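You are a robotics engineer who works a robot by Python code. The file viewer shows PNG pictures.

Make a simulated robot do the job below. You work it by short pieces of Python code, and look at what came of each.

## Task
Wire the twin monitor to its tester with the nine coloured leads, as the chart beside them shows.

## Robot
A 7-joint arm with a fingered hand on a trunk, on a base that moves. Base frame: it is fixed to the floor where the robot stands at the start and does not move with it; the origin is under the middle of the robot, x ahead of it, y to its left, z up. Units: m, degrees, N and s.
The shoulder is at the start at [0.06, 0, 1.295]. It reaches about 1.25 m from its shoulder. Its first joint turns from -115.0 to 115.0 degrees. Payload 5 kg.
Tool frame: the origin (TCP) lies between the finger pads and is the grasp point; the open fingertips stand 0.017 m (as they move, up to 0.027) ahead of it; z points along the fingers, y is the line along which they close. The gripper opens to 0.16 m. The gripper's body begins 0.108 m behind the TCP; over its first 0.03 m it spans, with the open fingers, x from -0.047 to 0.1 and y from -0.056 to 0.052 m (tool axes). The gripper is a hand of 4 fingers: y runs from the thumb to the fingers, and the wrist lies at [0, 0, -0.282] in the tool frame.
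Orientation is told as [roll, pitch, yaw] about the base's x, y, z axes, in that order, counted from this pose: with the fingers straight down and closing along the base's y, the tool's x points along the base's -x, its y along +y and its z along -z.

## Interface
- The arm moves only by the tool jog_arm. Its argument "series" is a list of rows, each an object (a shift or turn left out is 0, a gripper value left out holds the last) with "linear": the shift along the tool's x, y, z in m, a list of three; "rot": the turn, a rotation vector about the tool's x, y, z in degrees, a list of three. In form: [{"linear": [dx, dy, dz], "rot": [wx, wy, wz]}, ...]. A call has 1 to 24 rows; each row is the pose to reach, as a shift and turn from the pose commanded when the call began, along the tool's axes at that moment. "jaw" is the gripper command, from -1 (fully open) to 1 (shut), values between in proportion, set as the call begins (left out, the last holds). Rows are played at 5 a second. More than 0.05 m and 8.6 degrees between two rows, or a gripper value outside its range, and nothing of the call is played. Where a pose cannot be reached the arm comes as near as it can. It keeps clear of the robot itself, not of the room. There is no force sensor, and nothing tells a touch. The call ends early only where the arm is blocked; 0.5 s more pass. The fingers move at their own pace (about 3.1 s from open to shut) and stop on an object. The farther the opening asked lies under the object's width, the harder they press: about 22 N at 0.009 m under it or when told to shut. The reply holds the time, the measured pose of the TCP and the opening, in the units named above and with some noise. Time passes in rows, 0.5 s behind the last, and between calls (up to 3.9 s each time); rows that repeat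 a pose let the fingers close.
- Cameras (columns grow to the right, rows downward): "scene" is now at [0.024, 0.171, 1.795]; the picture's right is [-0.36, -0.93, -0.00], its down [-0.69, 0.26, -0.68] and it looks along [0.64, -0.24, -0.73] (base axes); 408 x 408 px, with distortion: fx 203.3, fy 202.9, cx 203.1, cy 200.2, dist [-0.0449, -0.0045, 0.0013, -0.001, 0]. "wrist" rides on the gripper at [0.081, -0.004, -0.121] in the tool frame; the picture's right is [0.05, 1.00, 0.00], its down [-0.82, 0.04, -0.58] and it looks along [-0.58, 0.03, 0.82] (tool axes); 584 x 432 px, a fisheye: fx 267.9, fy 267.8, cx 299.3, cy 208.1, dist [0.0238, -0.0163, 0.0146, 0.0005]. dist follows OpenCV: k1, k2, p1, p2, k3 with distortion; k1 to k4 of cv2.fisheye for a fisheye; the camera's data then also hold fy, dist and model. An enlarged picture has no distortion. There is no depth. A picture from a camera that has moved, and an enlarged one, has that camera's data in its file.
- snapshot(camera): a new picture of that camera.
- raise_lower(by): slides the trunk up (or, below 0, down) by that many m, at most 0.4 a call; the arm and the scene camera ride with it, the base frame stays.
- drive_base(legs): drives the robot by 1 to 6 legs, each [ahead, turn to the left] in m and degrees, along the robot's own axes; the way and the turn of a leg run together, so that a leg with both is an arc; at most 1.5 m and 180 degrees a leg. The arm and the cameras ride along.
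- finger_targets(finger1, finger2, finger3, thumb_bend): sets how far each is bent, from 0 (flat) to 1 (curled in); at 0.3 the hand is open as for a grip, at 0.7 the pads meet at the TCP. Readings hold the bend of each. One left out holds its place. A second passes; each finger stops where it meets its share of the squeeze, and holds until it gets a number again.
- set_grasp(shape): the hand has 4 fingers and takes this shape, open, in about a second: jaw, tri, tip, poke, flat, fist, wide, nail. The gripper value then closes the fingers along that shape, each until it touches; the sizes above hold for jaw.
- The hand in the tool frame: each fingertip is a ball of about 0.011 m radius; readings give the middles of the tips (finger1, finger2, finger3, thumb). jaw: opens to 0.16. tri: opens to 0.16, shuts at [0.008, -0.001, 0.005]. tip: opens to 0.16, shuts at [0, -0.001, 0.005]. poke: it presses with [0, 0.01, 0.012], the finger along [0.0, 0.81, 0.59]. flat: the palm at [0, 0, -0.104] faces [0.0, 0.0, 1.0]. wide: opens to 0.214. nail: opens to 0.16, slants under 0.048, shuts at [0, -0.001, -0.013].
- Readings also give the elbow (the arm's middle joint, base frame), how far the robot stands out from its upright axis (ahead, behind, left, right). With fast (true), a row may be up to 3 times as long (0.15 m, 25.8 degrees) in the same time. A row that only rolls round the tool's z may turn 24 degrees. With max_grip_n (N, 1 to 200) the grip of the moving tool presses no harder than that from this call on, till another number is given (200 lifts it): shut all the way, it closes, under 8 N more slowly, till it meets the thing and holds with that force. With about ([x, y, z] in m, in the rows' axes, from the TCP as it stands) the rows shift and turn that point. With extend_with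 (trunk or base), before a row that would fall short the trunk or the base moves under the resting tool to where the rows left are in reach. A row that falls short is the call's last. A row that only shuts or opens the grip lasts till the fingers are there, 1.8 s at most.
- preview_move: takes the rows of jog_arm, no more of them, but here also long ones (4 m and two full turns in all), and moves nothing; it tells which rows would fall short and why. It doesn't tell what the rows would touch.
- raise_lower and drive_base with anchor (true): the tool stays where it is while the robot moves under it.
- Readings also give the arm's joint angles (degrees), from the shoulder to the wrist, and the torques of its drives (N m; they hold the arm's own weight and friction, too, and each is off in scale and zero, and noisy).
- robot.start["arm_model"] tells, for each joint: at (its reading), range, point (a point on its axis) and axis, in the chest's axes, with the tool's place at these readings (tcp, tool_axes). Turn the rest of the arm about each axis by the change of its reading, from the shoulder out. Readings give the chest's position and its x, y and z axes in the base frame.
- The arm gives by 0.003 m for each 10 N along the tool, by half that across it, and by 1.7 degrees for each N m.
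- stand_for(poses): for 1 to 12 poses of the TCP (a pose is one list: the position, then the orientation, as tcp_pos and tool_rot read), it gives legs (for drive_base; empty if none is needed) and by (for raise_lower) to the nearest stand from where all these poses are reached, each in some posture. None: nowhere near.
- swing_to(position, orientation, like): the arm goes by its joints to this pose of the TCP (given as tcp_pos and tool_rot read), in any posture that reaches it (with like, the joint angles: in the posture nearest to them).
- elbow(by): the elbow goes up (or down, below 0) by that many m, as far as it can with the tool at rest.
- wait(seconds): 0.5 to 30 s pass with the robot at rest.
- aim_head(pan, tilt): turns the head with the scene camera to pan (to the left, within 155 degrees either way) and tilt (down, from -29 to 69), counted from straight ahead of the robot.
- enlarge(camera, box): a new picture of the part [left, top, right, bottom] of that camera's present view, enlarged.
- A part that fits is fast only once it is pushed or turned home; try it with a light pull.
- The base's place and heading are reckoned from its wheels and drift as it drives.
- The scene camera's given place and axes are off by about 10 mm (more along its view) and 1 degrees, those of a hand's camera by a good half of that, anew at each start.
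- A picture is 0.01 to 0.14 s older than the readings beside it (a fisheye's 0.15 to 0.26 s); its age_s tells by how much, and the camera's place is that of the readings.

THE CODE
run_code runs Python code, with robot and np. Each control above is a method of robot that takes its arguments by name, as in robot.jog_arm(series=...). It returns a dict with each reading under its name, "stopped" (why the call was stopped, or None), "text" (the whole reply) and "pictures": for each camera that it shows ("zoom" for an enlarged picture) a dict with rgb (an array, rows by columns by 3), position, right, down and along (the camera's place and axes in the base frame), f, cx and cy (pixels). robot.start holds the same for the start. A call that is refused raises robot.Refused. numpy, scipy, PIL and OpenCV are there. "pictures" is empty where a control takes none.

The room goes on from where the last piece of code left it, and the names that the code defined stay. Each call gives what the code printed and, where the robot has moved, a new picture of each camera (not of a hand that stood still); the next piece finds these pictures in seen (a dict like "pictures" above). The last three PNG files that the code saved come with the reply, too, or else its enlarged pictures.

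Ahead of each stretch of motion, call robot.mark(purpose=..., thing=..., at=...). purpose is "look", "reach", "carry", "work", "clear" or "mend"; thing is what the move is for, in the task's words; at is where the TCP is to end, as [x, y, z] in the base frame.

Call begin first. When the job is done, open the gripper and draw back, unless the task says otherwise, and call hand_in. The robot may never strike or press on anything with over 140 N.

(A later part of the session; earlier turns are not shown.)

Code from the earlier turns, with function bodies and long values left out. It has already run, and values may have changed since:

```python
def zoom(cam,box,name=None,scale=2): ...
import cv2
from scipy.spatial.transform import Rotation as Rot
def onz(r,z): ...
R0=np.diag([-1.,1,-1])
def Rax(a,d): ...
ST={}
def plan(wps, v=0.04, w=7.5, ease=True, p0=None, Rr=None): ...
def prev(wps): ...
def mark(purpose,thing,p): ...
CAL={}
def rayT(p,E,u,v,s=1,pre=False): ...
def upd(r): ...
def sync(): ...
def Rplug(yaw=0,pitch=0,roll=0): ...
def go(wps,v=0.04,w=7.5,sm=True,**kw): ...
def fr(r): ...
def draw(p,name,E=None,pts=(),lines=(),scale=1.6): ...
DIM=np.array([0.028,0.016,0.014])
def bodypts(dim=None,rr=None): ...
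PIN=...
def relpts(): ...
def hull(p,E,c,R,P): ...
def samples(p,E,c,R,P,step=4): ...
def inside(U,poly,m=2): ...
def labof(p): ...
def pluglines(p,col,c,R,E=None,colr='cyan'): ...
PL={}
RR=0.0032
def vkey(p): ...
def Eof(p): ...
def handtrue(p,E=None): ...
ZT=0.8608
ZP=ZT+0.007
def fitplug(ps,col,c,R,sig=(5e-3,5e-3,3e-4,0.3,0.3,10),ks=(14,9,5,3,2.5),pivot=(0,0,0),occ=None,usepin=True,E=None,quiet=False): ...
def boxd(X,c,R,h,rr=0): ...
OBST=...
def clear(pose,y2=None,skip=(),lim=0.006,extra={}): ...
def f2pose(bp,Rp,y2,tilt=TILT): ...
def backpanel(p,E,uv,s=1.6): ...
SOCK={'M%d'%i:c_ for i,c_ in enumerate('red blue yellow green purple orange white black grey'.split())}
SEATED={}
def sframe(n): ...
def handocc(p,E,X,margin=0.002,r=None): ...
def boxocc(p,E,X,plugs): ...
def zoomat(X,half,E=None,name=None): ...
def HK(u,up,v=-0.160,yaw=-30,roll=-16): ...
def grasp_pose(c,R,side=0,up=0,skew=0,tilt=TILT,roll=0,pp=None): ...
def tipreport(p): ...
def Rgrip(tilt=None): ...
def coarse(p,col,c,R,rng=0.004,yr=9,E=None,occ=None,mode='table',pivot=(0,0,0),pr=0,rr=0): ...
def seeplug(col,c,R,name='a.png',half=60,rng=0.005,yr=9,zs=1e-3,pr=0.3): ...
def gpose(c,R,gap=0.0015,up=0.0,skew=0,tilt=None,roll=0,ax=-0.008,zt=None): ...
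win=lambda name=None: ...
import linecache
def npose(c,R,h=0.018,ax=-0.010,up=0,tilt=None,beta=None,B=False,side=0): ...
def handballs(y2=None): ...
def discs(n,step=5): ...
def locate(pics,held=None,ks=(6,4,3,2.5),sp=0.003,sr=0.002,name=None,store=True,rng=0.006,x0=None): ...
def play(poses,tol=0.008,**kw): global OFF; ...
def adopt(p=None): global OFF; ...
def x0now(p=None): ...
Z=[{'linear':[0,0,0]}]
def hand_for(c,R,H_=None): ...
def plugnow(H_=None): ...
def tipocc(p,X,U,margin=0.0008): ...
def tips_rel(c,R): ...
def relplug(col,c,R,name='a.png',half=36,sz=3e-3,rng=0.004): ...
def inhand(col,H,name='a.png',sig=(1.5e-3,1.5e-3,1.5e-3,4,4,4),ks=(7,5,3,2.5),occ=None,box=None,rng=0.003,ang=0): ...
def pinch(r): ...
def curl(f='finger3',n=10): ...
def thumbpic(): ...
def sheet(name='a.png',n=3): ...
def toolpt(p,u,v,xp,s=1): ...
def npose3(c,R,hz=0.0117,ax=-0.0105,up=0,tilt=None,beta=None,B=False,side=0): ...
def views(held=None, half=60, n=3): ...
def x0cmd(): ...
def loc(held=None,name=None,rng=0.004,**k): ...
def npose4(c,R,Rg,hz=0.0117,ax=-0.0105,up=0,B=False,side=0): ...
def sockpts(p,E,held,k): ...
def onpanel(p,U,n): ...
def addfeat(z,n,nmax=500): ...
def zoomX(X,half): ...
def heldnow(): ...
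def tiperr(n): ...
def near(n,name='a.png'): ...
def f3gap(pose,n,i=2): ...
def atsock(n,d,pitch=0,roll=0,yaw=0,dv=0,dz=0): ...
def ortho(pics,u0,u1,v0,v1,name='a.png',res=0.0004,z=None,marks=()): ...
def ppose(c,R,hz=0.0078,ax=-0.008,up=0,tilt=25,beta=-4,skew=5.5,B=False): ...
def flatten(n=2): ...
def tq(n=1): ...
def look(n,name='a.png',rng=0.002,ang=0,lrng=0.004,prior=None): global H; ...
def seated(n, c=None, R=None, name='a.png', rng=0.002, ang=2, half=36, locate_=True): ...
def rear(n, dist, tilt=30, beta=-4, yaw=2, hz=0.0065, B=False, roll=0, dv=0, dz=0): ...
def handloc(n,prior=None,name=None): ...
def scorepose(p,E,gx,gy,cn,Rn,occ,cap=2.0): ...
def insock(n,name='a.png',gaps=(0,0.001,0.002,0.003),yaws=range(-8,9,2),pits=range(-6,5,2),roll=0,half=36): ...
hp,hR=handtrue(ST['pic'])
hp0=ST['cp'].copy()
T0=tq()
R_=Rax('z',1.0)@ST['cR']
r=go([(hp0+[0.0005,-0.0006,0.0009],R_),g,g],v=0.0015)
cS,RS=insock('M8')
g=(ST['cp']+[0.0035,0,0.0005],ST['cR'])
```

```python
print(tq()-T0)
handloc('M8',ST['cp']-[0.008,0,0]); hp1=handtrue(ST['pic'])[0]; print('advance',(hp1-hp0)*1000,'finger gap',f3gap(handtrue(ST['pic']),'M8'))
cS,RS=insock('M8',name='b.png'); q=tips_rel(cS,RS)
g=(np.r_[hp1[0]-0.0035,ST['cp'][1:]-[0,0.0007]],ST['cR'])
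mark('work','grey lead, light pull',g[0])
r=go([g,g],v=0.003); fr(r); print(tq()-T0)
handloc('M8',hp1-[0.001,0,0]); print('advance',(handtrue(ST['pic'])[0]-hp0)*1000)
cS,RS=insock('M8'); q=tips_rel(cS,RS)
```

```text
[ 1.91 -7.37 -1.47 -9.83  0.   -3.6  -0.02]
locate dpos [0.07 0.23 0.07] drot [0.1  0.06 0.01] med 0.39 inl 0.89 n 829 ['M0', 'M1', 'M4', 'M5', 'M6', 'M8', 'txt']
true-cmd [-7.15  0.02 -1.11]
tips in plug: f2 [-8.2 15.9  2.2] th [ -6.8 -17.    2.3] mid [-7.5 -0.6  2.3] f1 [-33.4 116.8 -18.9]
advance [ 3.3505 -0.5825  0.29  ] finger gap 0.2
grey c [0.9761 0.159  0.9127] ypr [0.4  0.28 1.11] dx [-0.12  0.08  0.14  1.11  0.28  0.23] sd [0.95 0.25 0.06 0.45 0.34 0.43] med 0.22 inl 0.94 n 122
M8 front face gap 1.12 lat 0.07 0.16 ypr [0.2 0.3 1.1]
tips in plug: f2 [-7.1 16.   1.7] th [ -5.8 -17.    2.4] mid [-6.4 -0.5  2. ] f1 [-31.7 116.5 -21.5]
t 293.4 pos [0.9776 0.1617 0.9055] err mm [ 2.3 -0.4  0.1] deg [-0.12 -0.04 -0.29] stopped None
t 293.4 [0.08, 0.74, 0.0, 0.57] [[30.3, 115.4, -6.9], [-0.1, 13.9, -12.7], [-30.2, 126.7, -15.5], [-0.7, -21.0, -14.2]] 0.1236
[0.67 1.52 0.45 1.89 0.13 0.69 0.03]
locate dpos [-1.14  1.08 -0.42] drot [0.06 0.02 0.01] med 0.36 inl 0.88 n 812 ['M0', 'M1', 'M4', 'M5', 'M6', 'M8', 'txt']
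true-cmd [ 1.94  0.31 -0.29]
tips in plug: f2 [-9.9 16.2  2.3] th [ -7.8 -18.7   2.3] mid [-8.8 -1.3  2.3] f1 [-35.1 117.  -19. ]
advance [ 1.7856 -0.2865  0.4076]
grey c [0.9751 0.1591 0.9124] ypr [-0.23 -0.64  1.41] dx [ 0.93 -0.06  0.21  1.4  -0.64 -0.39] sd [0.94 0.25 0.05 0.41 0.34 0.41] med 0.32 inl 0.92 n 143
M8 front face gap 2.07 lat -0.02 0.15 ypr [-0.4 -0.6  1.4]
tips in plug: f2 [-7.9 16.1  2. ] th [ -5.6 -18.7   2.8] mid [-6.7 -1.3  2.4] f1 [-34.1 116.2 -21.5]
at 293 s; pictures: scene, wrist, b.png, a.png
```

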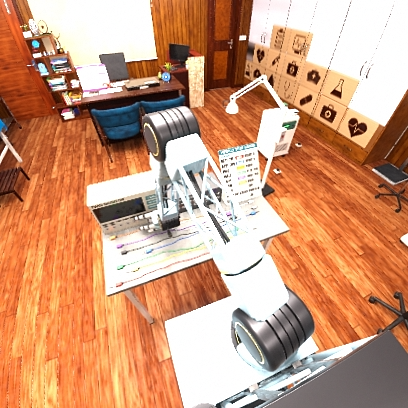

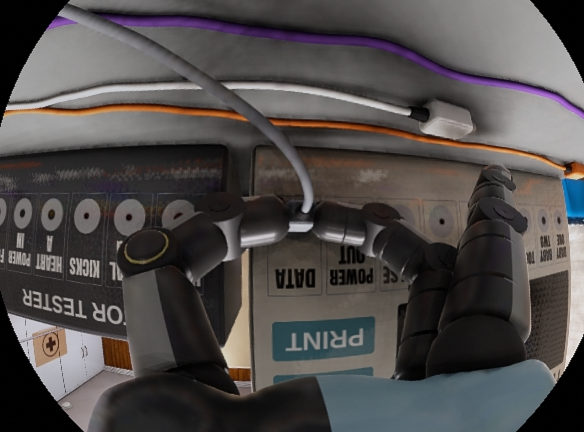

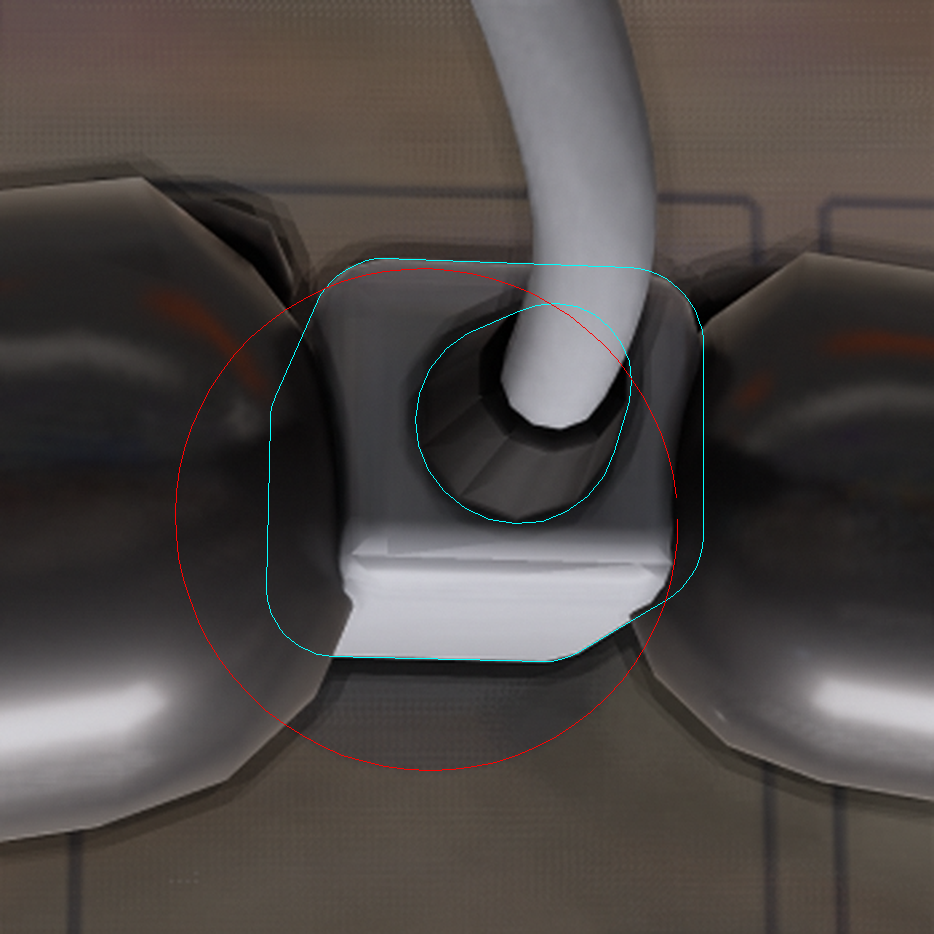

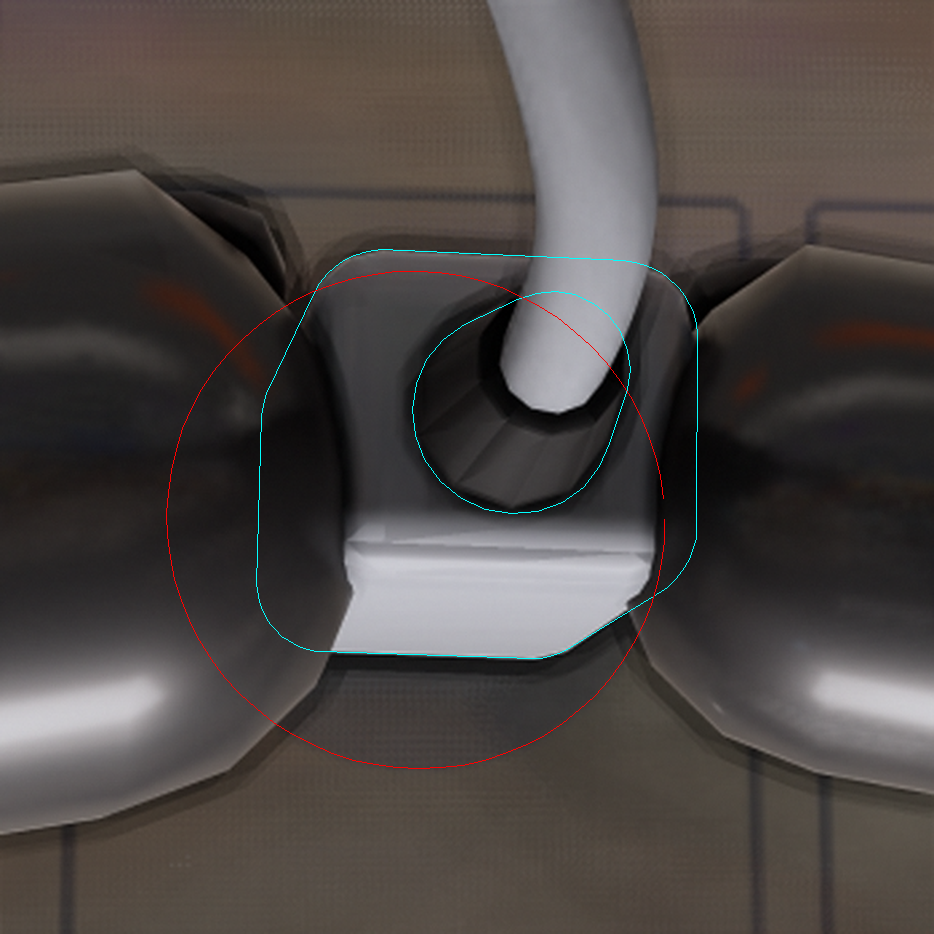

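```python
hp2=handtrue(ST['pic'])[0]
g=(np.r_[hp1[0]+0.006,ST['cp'][1:]+[0,0.0005]],ST['cR'])
mark('work','grey lead into DATA',g[0]-[0.006,0,0])
r=go([g,g],v=0.003,tol=0.012); print(tq()-T0)
mark('clear','grey lead, monitor end',g[0]-[0.05,0,-0.03])
r=go([(np.r_[hp1[0]+0.0002,ST['cp'][1:]-[0,0.0005]],ST['cR'])],v=0.004)
r=upd(robot.jog_arm(series=Z*2,jaw=0.675)); fr(r)
handloc('M8'); cS,RS=insock('M8')
```

```text
t 294.7 pos [0.9778 0.1616 0.9055] err mm [-7.  -0.5 -0.4] deg [-0.12  0.21 -0.4 ] stopped None
[ 1.3  -5.59 -2.45 -8.16  0.19 -2.95  0.  ]
t 295.5 pos [0.9772 0.1621 0.9048] err mm [-1.8 -0.  -0.6] deg [-0.14 -0.11 -0.26] stopped None
t 297.2 [0.03, 0.69, 0.01, 0.53] [[30.2, 123.6, -12.8], [0.4, 23.0, -11.8], [-30.0, 125.3, -15.1], [-0.3, -25.7, -14.0]] 0.0272
locate dpos [-0.48  0.94 -0.07] drot [0.04 0.05 0.03] med 0.35 inl 0.89 n 808 ['M0', 'M1', 'M4', 'M5', 'M6', 'M8', 'txt']
true-cmd [ 0.18  1.76 -0.3 ]
tips in plug: f2 [-8.4 26.7  1.7] th [ -5.6 -21.9   1.7] mid [-7.   2.4  1.7] f1 [-38.1 126.1 -14.4]
grey c [0.977  0.1591 0.9124] ypr [ 0.43 -0.34  1.36] dx [-0.23  0.19  0.06  1.36 -0.34  0.27] sd [0.27 0.04 0.03 0.25 0.13 0.14] med 0.31 inl 0.93 n 277
M8 front face gap 0.23 lat 0.17 0.04 ypr [ 0.3 -0.3  1.4]
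at 297 s; pictures: scene, wrist, a.png
```

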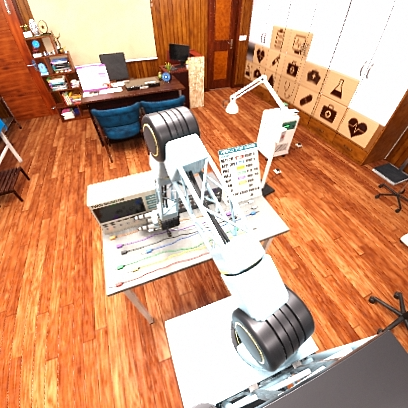

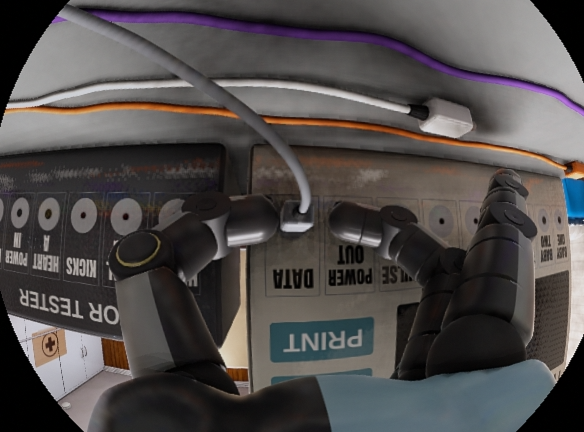

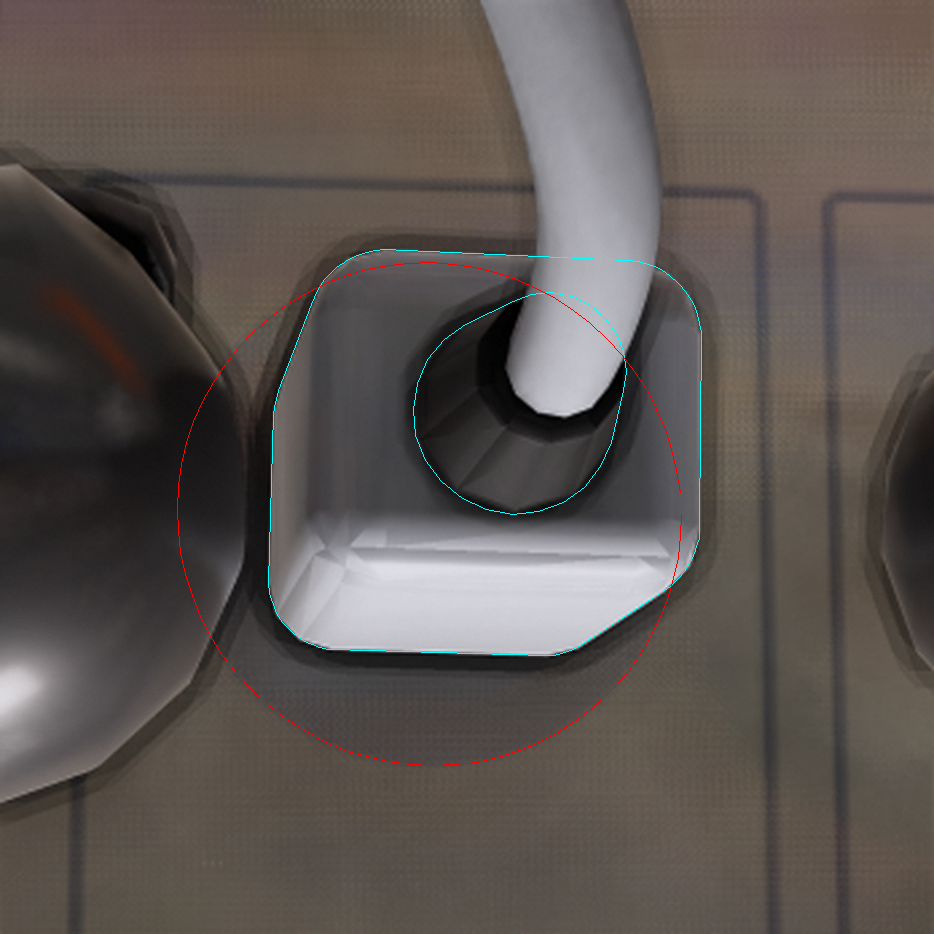

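```python
SEATED['M8']=(cS,RS); PL.pop('greyL')
def Hof(tilt,beta,skew,ax,hz,B=False):
    hp,hR=ppose(np.zeros(3),np.eye(3),hz=hz,ax=ax,tilt=tilt,beta=beta,skew=skew,B=B); return (-hp@hR,hR.T)
def gaps(pose,y2,obs):
    N,P=handballs(y2); X=pose[0]+P[:,:3]@pose[1].T; out=[]
    for k,(c_,R_,h,rr) in obs.items():
        d=boxd(X,c_,R_,h,rr)-P[:,3]; i=d.argmin(); out.append('%s %s %5.1f'%(k,N[i],d[i]*1000))
    return ' | '.join(out)
FLAT=True
nb={'L':atsock('M3',-0.014)+(DIM/2,RR),'R':atsock('M5',-0.014)+(DIM/2,RR),'tab':OBST['table'],'mon':OBST['monitor']}
for hz,y2 in ((0.0075,0.016),(0.0135,0.0135)):
  Hh=Hof(37,-8,0,-0.0105,hz); print('hz',hz)
  for roll in (-20,-15,-10,-5,0,5,10,15,20,25):
    print(roll,gaps(hand_for(*atsock('M4',-0.014,roll=roll),Hh),y2,nb))
Hh=Hof(37,-8,0,-0.0105,0.0075)
for d in (0,0.004,0.008,0.012):
    for roll in (-10,-5,0): print('gap',d,roll,gaps(hand_for(*atsock('M4',-0.014+d,roll=roll),Hh),0.016,nb))
FLAT=None
```

```text
hz 0.0075
-20 L f2.0  -9.4 | R th.0   1.5 | tab f1.0   2.5 | mon f3.0   2.5
-15 L f2.0  -8.4 | R th.0  -1.1 | tab f1.0  13.0 | mon f3.0   2.5
-10 L f2.0  -6.6 | R th.0  -3.7 | tab f1.0  23.7 | mon f3.0   2.5
-5 L f2.0  -4.5 | R th.0  -6.3 | tab f1.0  34.6 | mon f3.0   2.5
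0 L f2.0  -2.2 | R th.0  -8.9 | tab f1.0  45.5 | mon f3.0   2.5
5 L f2.0   0.2 | R th.0 -11.4 | tab th.0  45.4 | mon f3.0   2.5
10 L f2.0   2.5 | R th.0 -13.6 | tab th.0  43.8 | mon f3.0   2.4
15 L f2.0   4.7 | R th.0 -14.3 | tab th.1  40.2 | mon f3.0   2.4
20 L f2.0   6.9 | R th.0 -14.3 | tab th.1  36.6 | mon f3.0   2.4
25 L f2.0   8.9 | R th.0 -14.3 | tab th.1  32.9 | mon f3.0   2.4
hz 0.0135
-20 L f2.0  -5.6 | R th.0   8.4 | tab f1.0   8.1 | mon f3.0   2.5
-15 L f2.0  -3.3 | R th.0   5.9 | tab f1.0  18.8 | mon f3.0   2.5
-10 L f2.0  -0.8 | R th.0   3.3 | tab f1.0  29.6 | mon f3.0   2.5
-5 L f2.0   1.7 | R th.0   0.6 | tab f1.0  40.5 | mon f3.0   2.5
0 L f2.0   4.1 | R th.0  -2.1 | tab f1.0  51.5 | mon f3.0   2.5
5 L f2.0   6.6 | R th.0  -4.8 | tab th.0  52.5 | mon f3.0   2.5
10 L f2.0   9.1 | R th.0  -7.4 | tab th.1  50.6 | mon f3.0   2.4
15 L f2.0  11.3 | R th.0 -10.2 | tab th.1  47.0 | mon f3.0   2.4
20 L f2.0  13.6 | R th.0 -12.5 | tab th.1  43.3 | mon f3.0   2.4
25 L f2.0  15.6 | R th.0 -13.8 | tab th.1  39.6 | mon f3.0   2.4
gap 0 -10 L f2.0  -6.6 | R th.0  -3.7 | tab f1.0  23.7 | mon f3.0   2.5
gap 0 -5 L f2.0  -4.5 | R th.0  -6.3 | tab f1.0  34.6 | mon f3.0   2.5
gap 0 0 L f2.0  -2.2 | R th.0  -8.9 | tab f1.0  45.5 | mon f3.0   2.5
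gap 0.004 -10 L f2.0  -3.9 | R th.0  -2.5 | tab f1.0  23.7 | mon f3.0   6.5
gap 0.004 -5 L f2.0  -2.2 | R th.0  -4.8 | tab f1.0  34.6 | mon f3.0   6.5
gap 0.004 0 L f2.0  -0.3 | R th.0  -7.0 | tab f1.0  45.5 | mon f3.0   6.5
gap 0.008 -10 L f2.0  -0.5 | R th.0  -0.3 | tab f1.0  23.7 | mon f3.0  10.5
gap 0.008 -5 L f2.0   0.8 | R th.0  -2.3 | tab f1.0  34.6 | mon f3.0  10.5
gap 0.008 0 L f2.0   2.2 | R th.0  -4.0 | tab f1.0  45.5 | mon f3.0  10.5
gap 0.012 -10 L f2.0   3.0 | R th.0   2.4 | tab f1.0  23.7 | mon f3.0  14.5
gap 0.012 -5 L f2.0   3.9 | R th.0   0.8 | tab f1.0  34.6 | mon f3.0  14.5
gap 0.012 0 L f2.0   5.2 | R th.0  -0.6 | tab f1.0  45.5 | mon f3.0  14.5
at 297 s; pictures: none, as the robot has not moved
```

```python
c=onz(rayT(ST['pic'],Eof(ST['pic']),447,119),ZP); print(c)
c,R=PL['whiteL']=seeplug('white',c,Rplug(88),'a.png',half=42,zs=5e-4)
def seatobs():
    o={}
    for n,(c_,R_) in SEATED.items():
        o[n]=(c_,R_,DIM/2,RR); o[n+'tail']=(c_-R_[:,0]*0.034,R_,np.array([0.02,0.0035,0.0035]),0.003)
    return o
FLAT=True
for u in (0.905,0.895,0.885):
    for yaw in (90,80):
        print(u,yaw,clear(ppose(np.array([u,c[1],ZP]),Rplug(yaw),hz=0.012,ax=-0.0105,tilt=36,beta=-6,skew=0),lim=0.012,skip=('whiteL','table'),extra=seatobs()))
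TH=np.array([0,-0.026,-0.014])
def thumbat(t,yaw=0,tilt=35,beta=-11):
    Rh=Rax('z',yaw)@Rax('y',-tilt)@R0@Rax('x',beta); return np.array(t)-Rh@TH,Rh
for u in (c[0]+0.024,0.93,0.91):
    print(u,clear(thumbat([u,c[1]-0.002,ZT+0.018]),lim=0.012,skip=('whiteL',),extra=seatobs()))
FLAT=None
ortho([ST['pic']],0.86,0.99,0.05,0.40,'b.png',res=0.0003)
```

```text
[0.9293 0.2314 0.8678]
white c [0.9291 0.23   0.8678] ypr [86.17  0.01  0.01] dx [-0.27  0.25  0.03  0.01  0.01  1.17] sd [0.17 0.15 0.11 0.25 0.19 0.29] med 0.13 inl 0.90 n 291
0.905 90 ['monitor-th.2 -1.0', 'M8-th.2 2.5', 'M8tail-th.2 9.3']
0.905 80 ['monitor-th.2 6.1', 'M8-th.2 -5.5', 'M8tail-th.2 -0.3']
0.895 90 ['monitor-th.2 9.0', 'M8-th.2 3.8', 'M8tail-th.2 8.2']
0.895 80 ['M8-th.2 -0.9', 'M8tail-th.2 -0.4']
0.885 90 ['M8-th.2 8.4', 'M8tail-th.2 8.3']
0.885 80 ['M8-th.2 6.1', 'M8tail-th.2 -0.3']
0.9531139081456349 ['table-th.0 5.1', 'M8tail-th.2 0.1']
0.93 ['table-th.0 5.1', 'purpleL-f1.0 7.5', 'M8tail-th.2 6.8']
0.91 ['table-th.0 5.1', 'blackL-f1.0 10.6']
at 297 s; pictures: a.png, b.png
```

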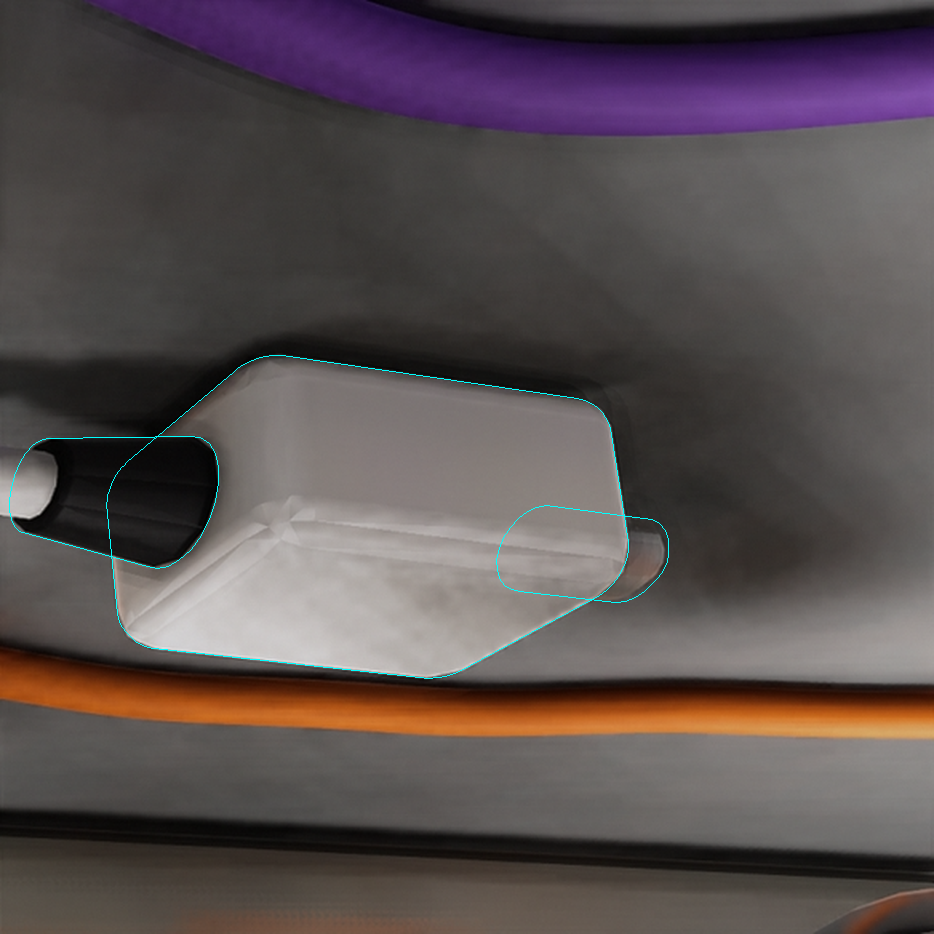

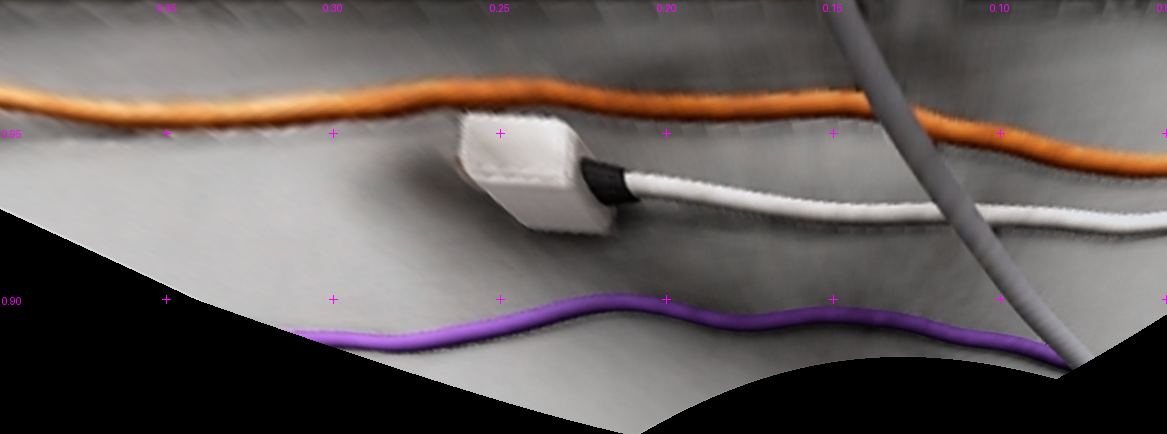

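```python
def chk(wps,skip=(),lim=0.004,y2=None,p0=None,R0_=None):
    global FLAT
    FLAT=True; ps=plan(wps,0.006,3,p0=p0,Rr=R0_); worst={}
    for i,q in enumerate(ps):
        for s_ in clear(q,y2,lim=lim,skip=skip,extra=seatobs()):
            k,d=s_.rsplit(' ',1)
            if k not in worst or float(d)<worst[k][0]: worst[k]=(float(d),i)
    FLAT=None; print('near:',worst,'of',len(ps))
adopt()
t0=[0.953,0.2315,ZT+0.018]
Rh=ST['cR']
w=[(ST['cp']+[-0.014,0,0.024],Rh,0.015),thumbat([0.945,0.225,ZT+0.075],beta=-9,tilt=38)+(0.025,),thumbat([0.953,0.2315,ZT+0.04],beta=-9)+(0.018,),thumbat(np.add(t0,[0,0,-0.001]),beta=-9)+(0.008,),thumbat(np.add(t0,[0,0,-0.001]),beta=-9)]
chk(w,skip=('table',))
cw=np.array([0.892,0.231,ZP])
w2=[thumbat([0.9105,0.2325,ZT+0.017],beta=-9)+(0.007,),thumbat([0.9105,0.2325,ZT+0.017],beta=-9),thumbat([0.916,0.235,ZT+0.04],beta=-9)+(0.012,),ppose(cw+[-0.005,0.012,0],Rplug(45),hz=0.012,up=0.06,tilt=36,beta=-6,skew=0)+(0.02,),ppose(cw,Rplug(88),hz=0.012,ax=-0.0105,up=0.035,tilt=36,beta=-6,skew=0)+(0.02,)]
chk(w2,skip=('table','whiteL'),p0=w[-1][0],R0_=w[-1][1]); print(prev(w+w2)[:200])
```

```text
near: {'M8-th.0': (3.7, 0), 'whiteL-th.0': (3.4, 11)} of 13
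near: {'purpleL-f1.0': (0.3, 4)} of 40
Traceback (most recent call last):
  File "code155", line 16, in <module>
    chk(w2,skip=('table','whiteL'),p0=w[-1][0],R0_=w[-1][1]); print(prev(w+w2)[:200])
                                                                    ~~~~^^^^^^
  File "code9", line 48, in prev
    return robot.preview_move(series=rows_of(ps,ST['cp'],ST['cR']))['text']
           ~~~~~~~~~~~~~~~~~~^^^^^^^^^^^^^^^^^^^^^^^^^^^^^^^^^^^^^^
Refused: the rows must be a list of 1 to 24 entries
at 297 s; pictures: none, as the robot has not moved
```

```python
mark('reach','white lead, monitor end',w[-1][0])
r=go(w,w=4); fr(r); print(r['joint torques'])
def handloc2(rng=0.004,name=None):
    sync(); zs=views(None,half=50,n=3); locate(zs,x0=x0cmd(),rng=rng,name=name); print('true-cmd',((handtrue(ST['pic'])[0]-ST['cp'])*1000).round(2))
handloc2(); q=tips_rel(c,R)
zoom('wrist',[200,120,380,300],'a.png',1.4)
```

```text
t 300.3 pos [0.959  0.2599 0.8702] err mm [0.4 0.6 0.4] deg [0.04 0.03 0.02] stopped None
t 300.3 [0.02, 0.69, 0.01, 0.53] [[29.6, 123.9, -14.8], [0.4, 23.0, -11.8], [-30.0, 125.3, -15.1], [-0.3, -25.7, -14.0]] 0.0273
[-1.3, -41.6, -0.64, -6.48, 0.26, -0.57, 0.32]
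locate dpos [-1.72  0.5  -0.09] drot [ 0.07 -0.01  0.02] med 0.50 inl 0.89 n 349 ['M3', 'M4', 'M5', 'M6', 'M7']
true-cmd [-0.75  0.14  0.51]
tips in plug: f2 [ 51.5 -16.2  14.8] th [  3.4 -23.2  10.6] mid [ 27.5 -19.7  12.7] f1 [148.1  25.   13.6]
at 300 s; pictures: scene, wrist, a.png
```

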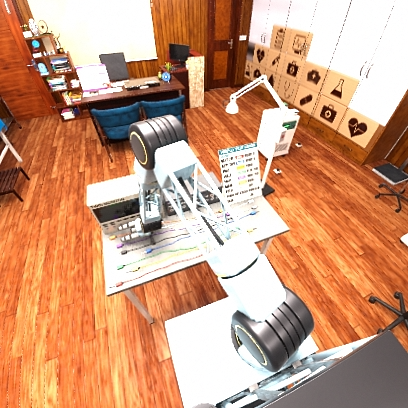

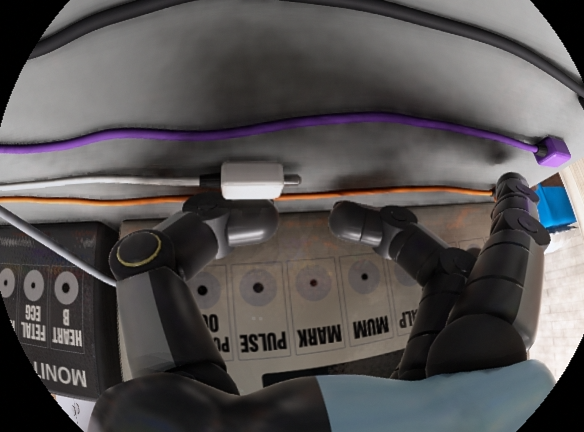

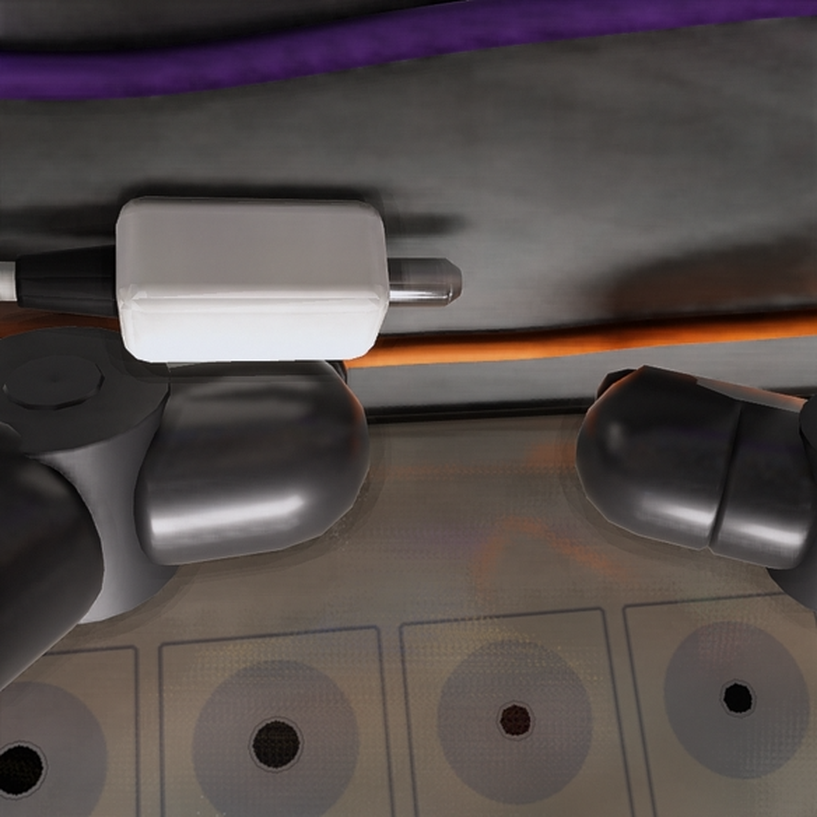

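```python
zt=zoom('wrist',[232,290,352,410]); addfeat(zt,'M6',400)
w2=[thumbat([0.9105,0.2315,ZT+0.0165],beta=-11)+(0.007,),thumbat([0.9105,0.2315,ZT+0.0165],beta=-11),thumbat([0.916,0.235,ZT+0.04],beta=-10)+(0.012,),ppose(cw+[-0.005,0.012,0],Rplug(45),hz=0.012,up=0.06,tilt=36,beta=-6,skew=0)+(0.02,)]
hov=ppose(cw,Rplug(90),hz=0.012,ax=-0.0105,up=0.04,tilt=36,beta=-6,skew=0)
mark('work','white lead, monitor end',w2[0][0])
r=go(w2[:2]); zoom('wrist',[160,100,380,320],'b.png',1.4)
mark('reach','white lead, monitor end',hov[0])
r=go(w2[2:]+[hov+(0.02,),hov,hov],w=7); fr(r); print(r['joint angles'])
```

```text
features 400
t 302.2 pos [0.9155 0.2612 0.8685] err mm [ 0.   1.5 -1.6] deg [-0.11 -0.22 -0.1 ] stopped None
t 306.3 pos [0.8897 0.2251 0.9103] err mm [ 0.  -2.6  0.5] deg [ 0.09 -0.23  0.07] stopped None
t 306.3 [0.02, 0.69, 0.01, 0.53] [[29.6, 123.9, -14.8], [0.4, 23.0, -11.8], [-30.0, 125.3, -15.1], [-0.3, -25.7, -14.0]] 0.0273
[38.8, 83.7, 65.5, 100.9, -52.2, 41.4, -145.3]
at 306 s; pictures: scene, wrist, b.png
```

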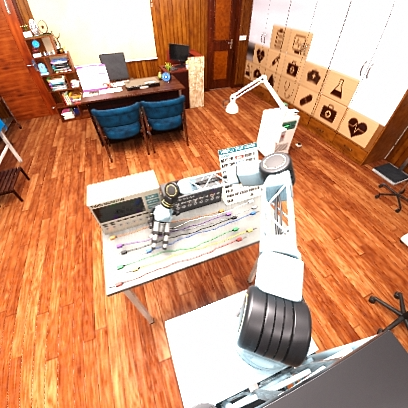

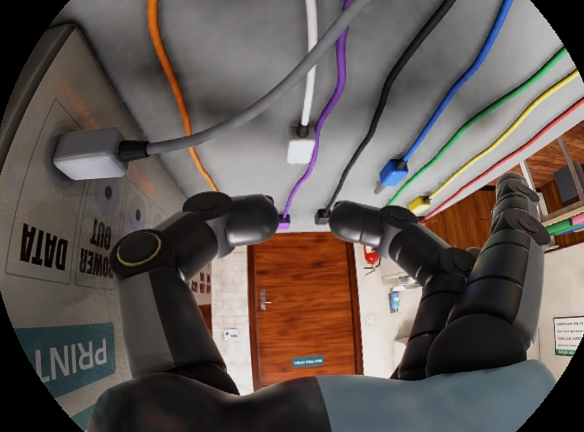

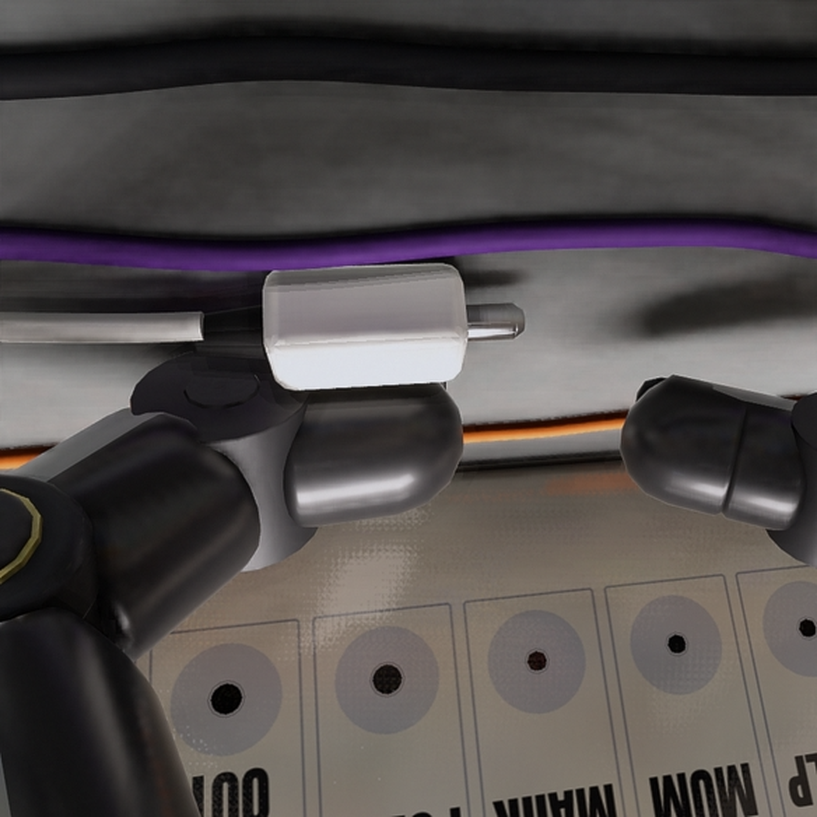

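```python
sync()
zs=[zoom('wrist',[0,180,140,320]),zoom('wrist',[40,110,160,230])]
locate(zs,x0=x0cmd(),rng=0.004,name='c.png'); print('true-cmd',((handtrue(ST['pic'])[0]-ST['cp'])*1000).round(2))
_=insock('M8',name='b.png',gaps=(0,0.001),yaws=(-2,0,2),pits=(-2,0,2),half=60)
c=onz(rayT(ST['pic'],Eof(ST['pic']),301,145),ZP); print(c)
c,R=PL['whiteL']=seeplug('white',c,Rplug(90),'a.png',half=36,zs=2e-3,pr=1)
```

```text
locate dpos [ 0.31  1.94 -1.66] drot [0.1  0.06 0.01] med 0.33 inl 0.90 n 1163 ['M5', 'M6', 'M7', 'M8', 'txt']
true-cmd [ 0.78 -1.64 -0.7 ]
Traceback (most recent call last):
  File "code148", line 15, in insock
    best.append((scorepose(z,E,gx,gy,cn,Rn,tipocc,1.2),cn,Rn,a))
                 ~~~~~~~~~^^^^^^^^^^^^^^^^^^^^^^^^^^^^
  File "code148", line 2, in scorepose
    X,U,N=samples(p,E,cn,Rn,bodypts(),5); hr=hull(p,E,cn,Rn,relpts())[1]; m=~inside(U,hr,2); X,U,N=X[m],U[m],N[m]
                                                            ~~~~~~^^
  File "code26", line 17, in relpts
    def relpts(): return np.r_[ring(-DIM[0]/2,0.004),ring(-DIM[0]/2-0.010,0.0028)]
                               ~~~~^^^^^^^^^^^^^^^^^
  File "code26", line 12, in ring
    def ring(x,r): return np.c_[np.full(24,x),r*np.cos(TH),r*np.sin(TH)]
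                          ~~~~~^^^^^^^^^^^^^^^^^^^^^^^^^^^^^^^^^^^^^^^^^
ValueError: all the input array dimensions except for the concatenation axis must match exactly, but along dimension 0, the array at index 0 has size 24 and the array at index 1 has size 3
at 306 s; pictures: c.png
```

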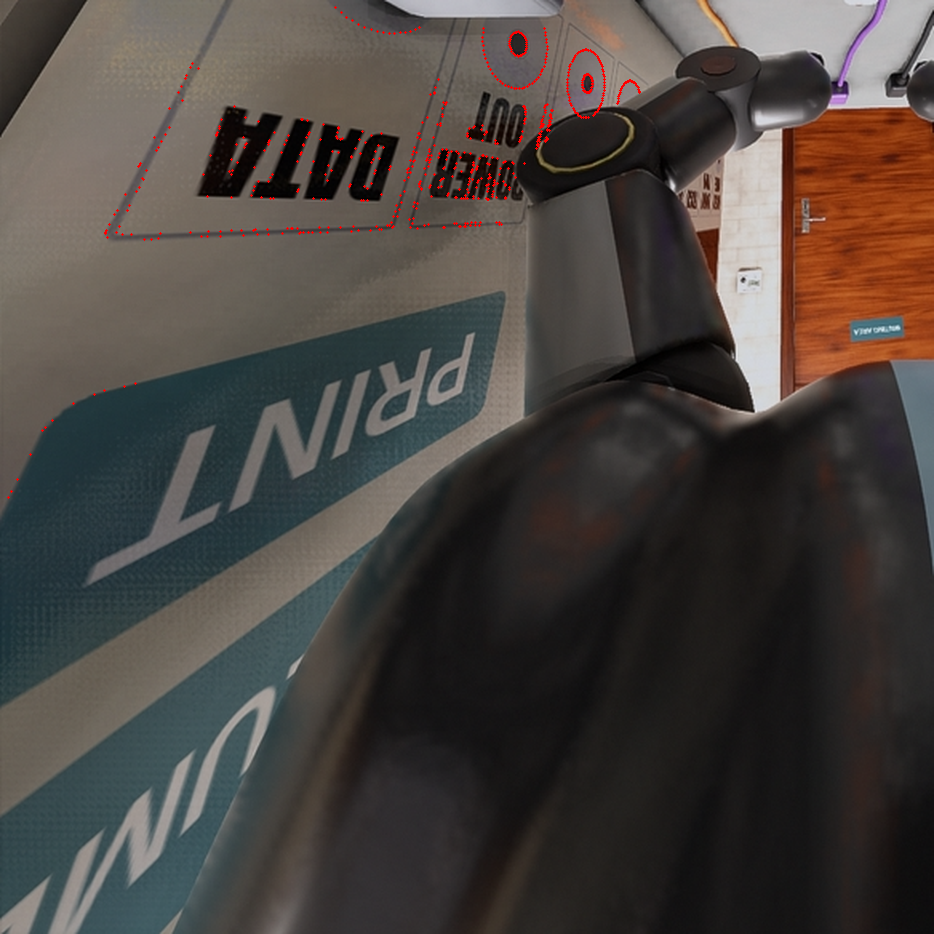

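```python
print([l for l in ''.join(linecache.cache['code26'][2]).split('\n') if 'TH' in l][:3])
TIPTH=np.array([0,-0.026,-0.014]); TH=np.linspace(0,2*np.pi,24,endpoint=False)
def thumbat(t,yaw=0,tilt=35,beta=-11):
    Rh=Rax('z',yaw)@Rax('y',-tilt)@R0@Rax('x',beta); return np.array(t)-Rh@TIPTH,Rh
_=insock('M8',name='b.png',gaps=(0,0.001),yaws=(-2,0,2),pits=(-2,0,2),half=55)
c=onz(rayT(ST['pic'],Eof(ST['pic']),301,145),ZP); print(c)
c,R=PL['whiteL']=seeplug('white',c,Rplug(90),'a.png',half=36,zs=2e-3,pr=1)
```

```text
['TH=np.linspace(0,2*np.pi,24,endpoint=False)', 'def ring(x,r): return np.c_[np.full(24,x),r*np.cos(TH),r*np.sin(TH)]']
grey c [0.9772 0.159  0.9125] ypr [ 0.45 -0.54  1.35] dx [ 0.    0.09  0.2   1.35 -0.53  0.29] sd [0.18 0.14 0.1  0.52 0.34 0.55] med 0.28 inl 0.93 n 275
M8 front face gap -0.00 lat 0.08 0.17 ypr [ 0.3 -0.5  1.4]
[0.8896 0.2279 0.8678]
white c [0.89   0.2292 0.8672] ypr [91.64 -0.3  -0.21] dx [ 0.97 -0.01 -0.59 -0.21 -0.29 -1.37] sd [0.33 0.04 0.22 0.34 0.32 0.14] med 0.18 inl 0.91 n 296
at 306 s; pictures: b.png, a.png
```

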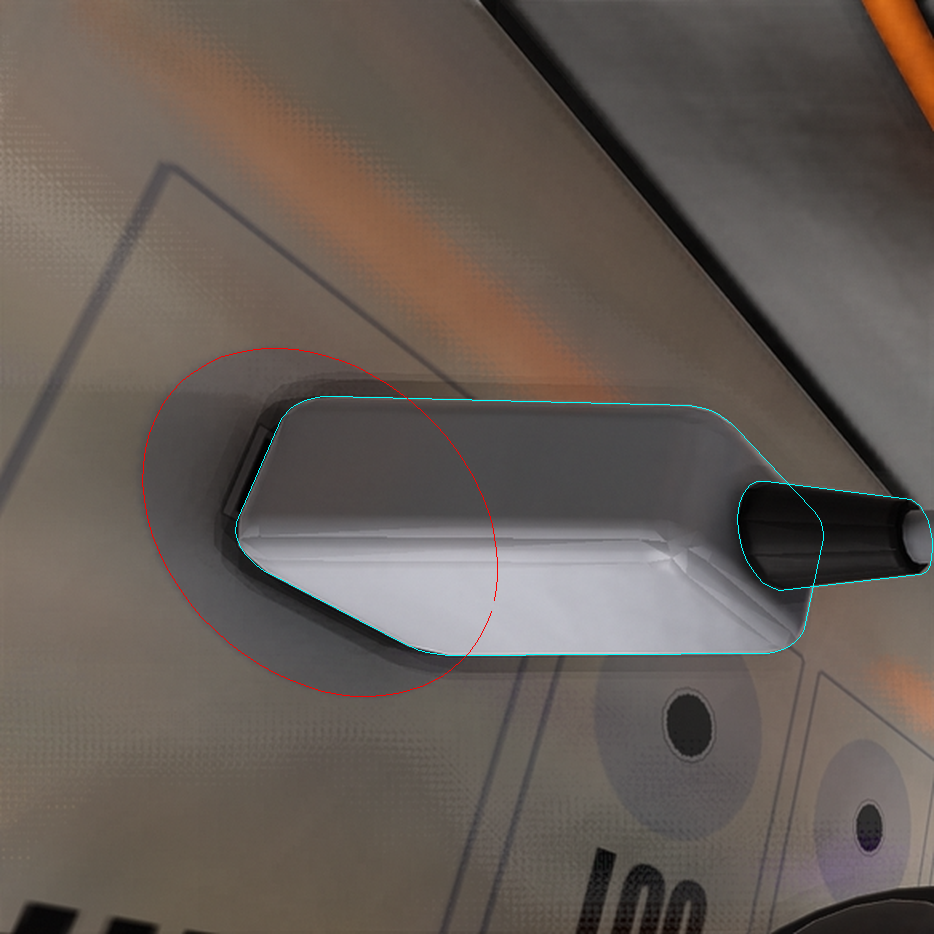

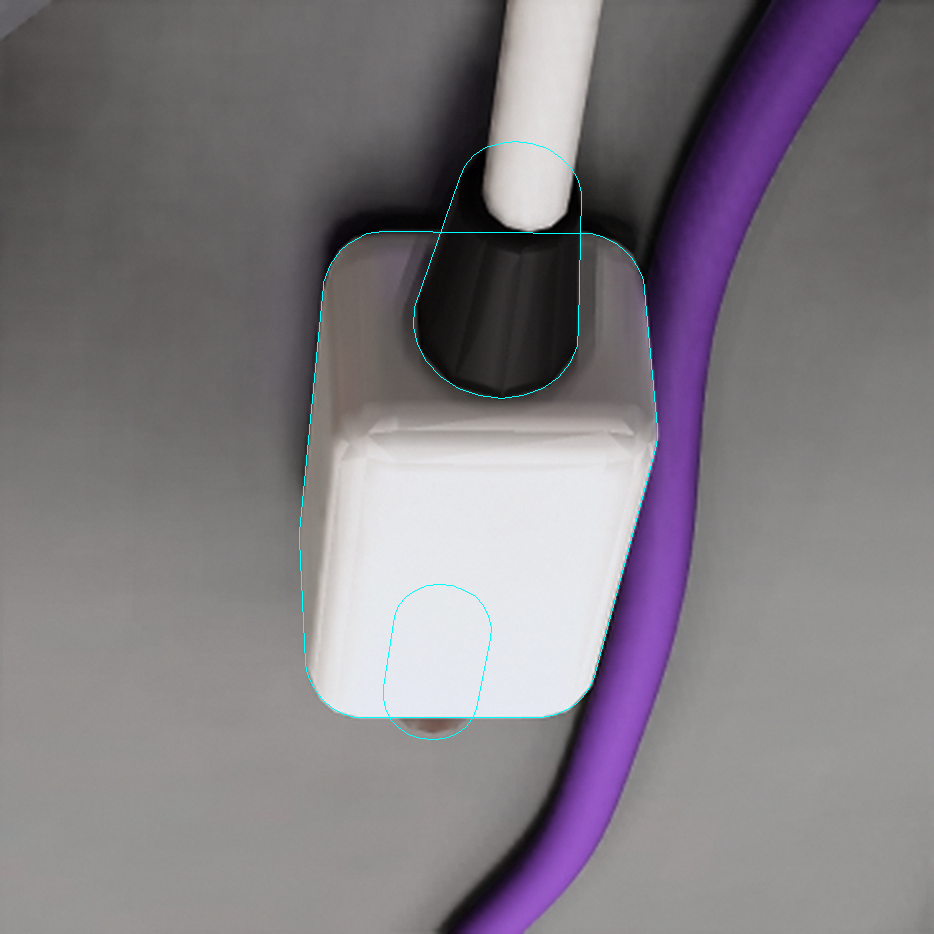

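```python
HELD='white'; R=Rplug(91.6); c=np.array([c[0],c[1]-0.0007,ZP]); PL['whiteL']=(c,R); adopt()
GK=dict(hz=0.0095,ax=-0.0105,tilt=37,beta=-8,skew=0)
g=ppose(c,R,**GK); w=[ppose(c,R,up=0.008,**GK)+(0.012,),g+(0.005,),g]
chk(w,skip=('whiteL',),lim=0.008)
mark('reach','white lead, monitor end',g[0])
r=go(w,w=4); fr(r); print(r['joint torques'])
CAL['dv'][vkey(ST['pic'])]=x0cmd()
c2,R2=relplug('white',c,R); q=tips_rel(c2,R2)
```

```text
near: {'M8-th.2': (2.7, 4), 'table-th.0': (2.0, 4), 'M8tail-th.2': (5.8, 4)} of 6
t 307.8 pos [0.8879 0.2253 0.8667] err mm [ 0.5  0.1 -0.8] deg [-0.06 -0.02 -0.07] stopped None
t 307.8 [0.02, 0.69, 0.01, 0.53] [[29.6, 123.9, -14.8], [0.4, 23.0, -11.8], [-30.0, 125.3, -15.1], [-0.3, -25.7, -14.0]] 0.0273
[-0.51, -39.99, 17.65, -0.6, 1.1, 0.21, 0.27]
white c [0.8906 0.2286 0.8654] ypr [91.49 -0.05 -0.17] dx [ 0.81  0.14 -0.11 -0.17 -0.05 -0.11] sd [0.45 0.07 0.16 0.38 0.33 0.19] med 0.49 inl 0.78 n 294
tips in plug: f2 [-12.6  24.4  13.9] th [ -9.2 -24.1  10.5] mid [-10.9   0.1  12.2] f1 [-46.2 123.9  10.2]
at 308 s; pictures: scene, wrist, a.png
```

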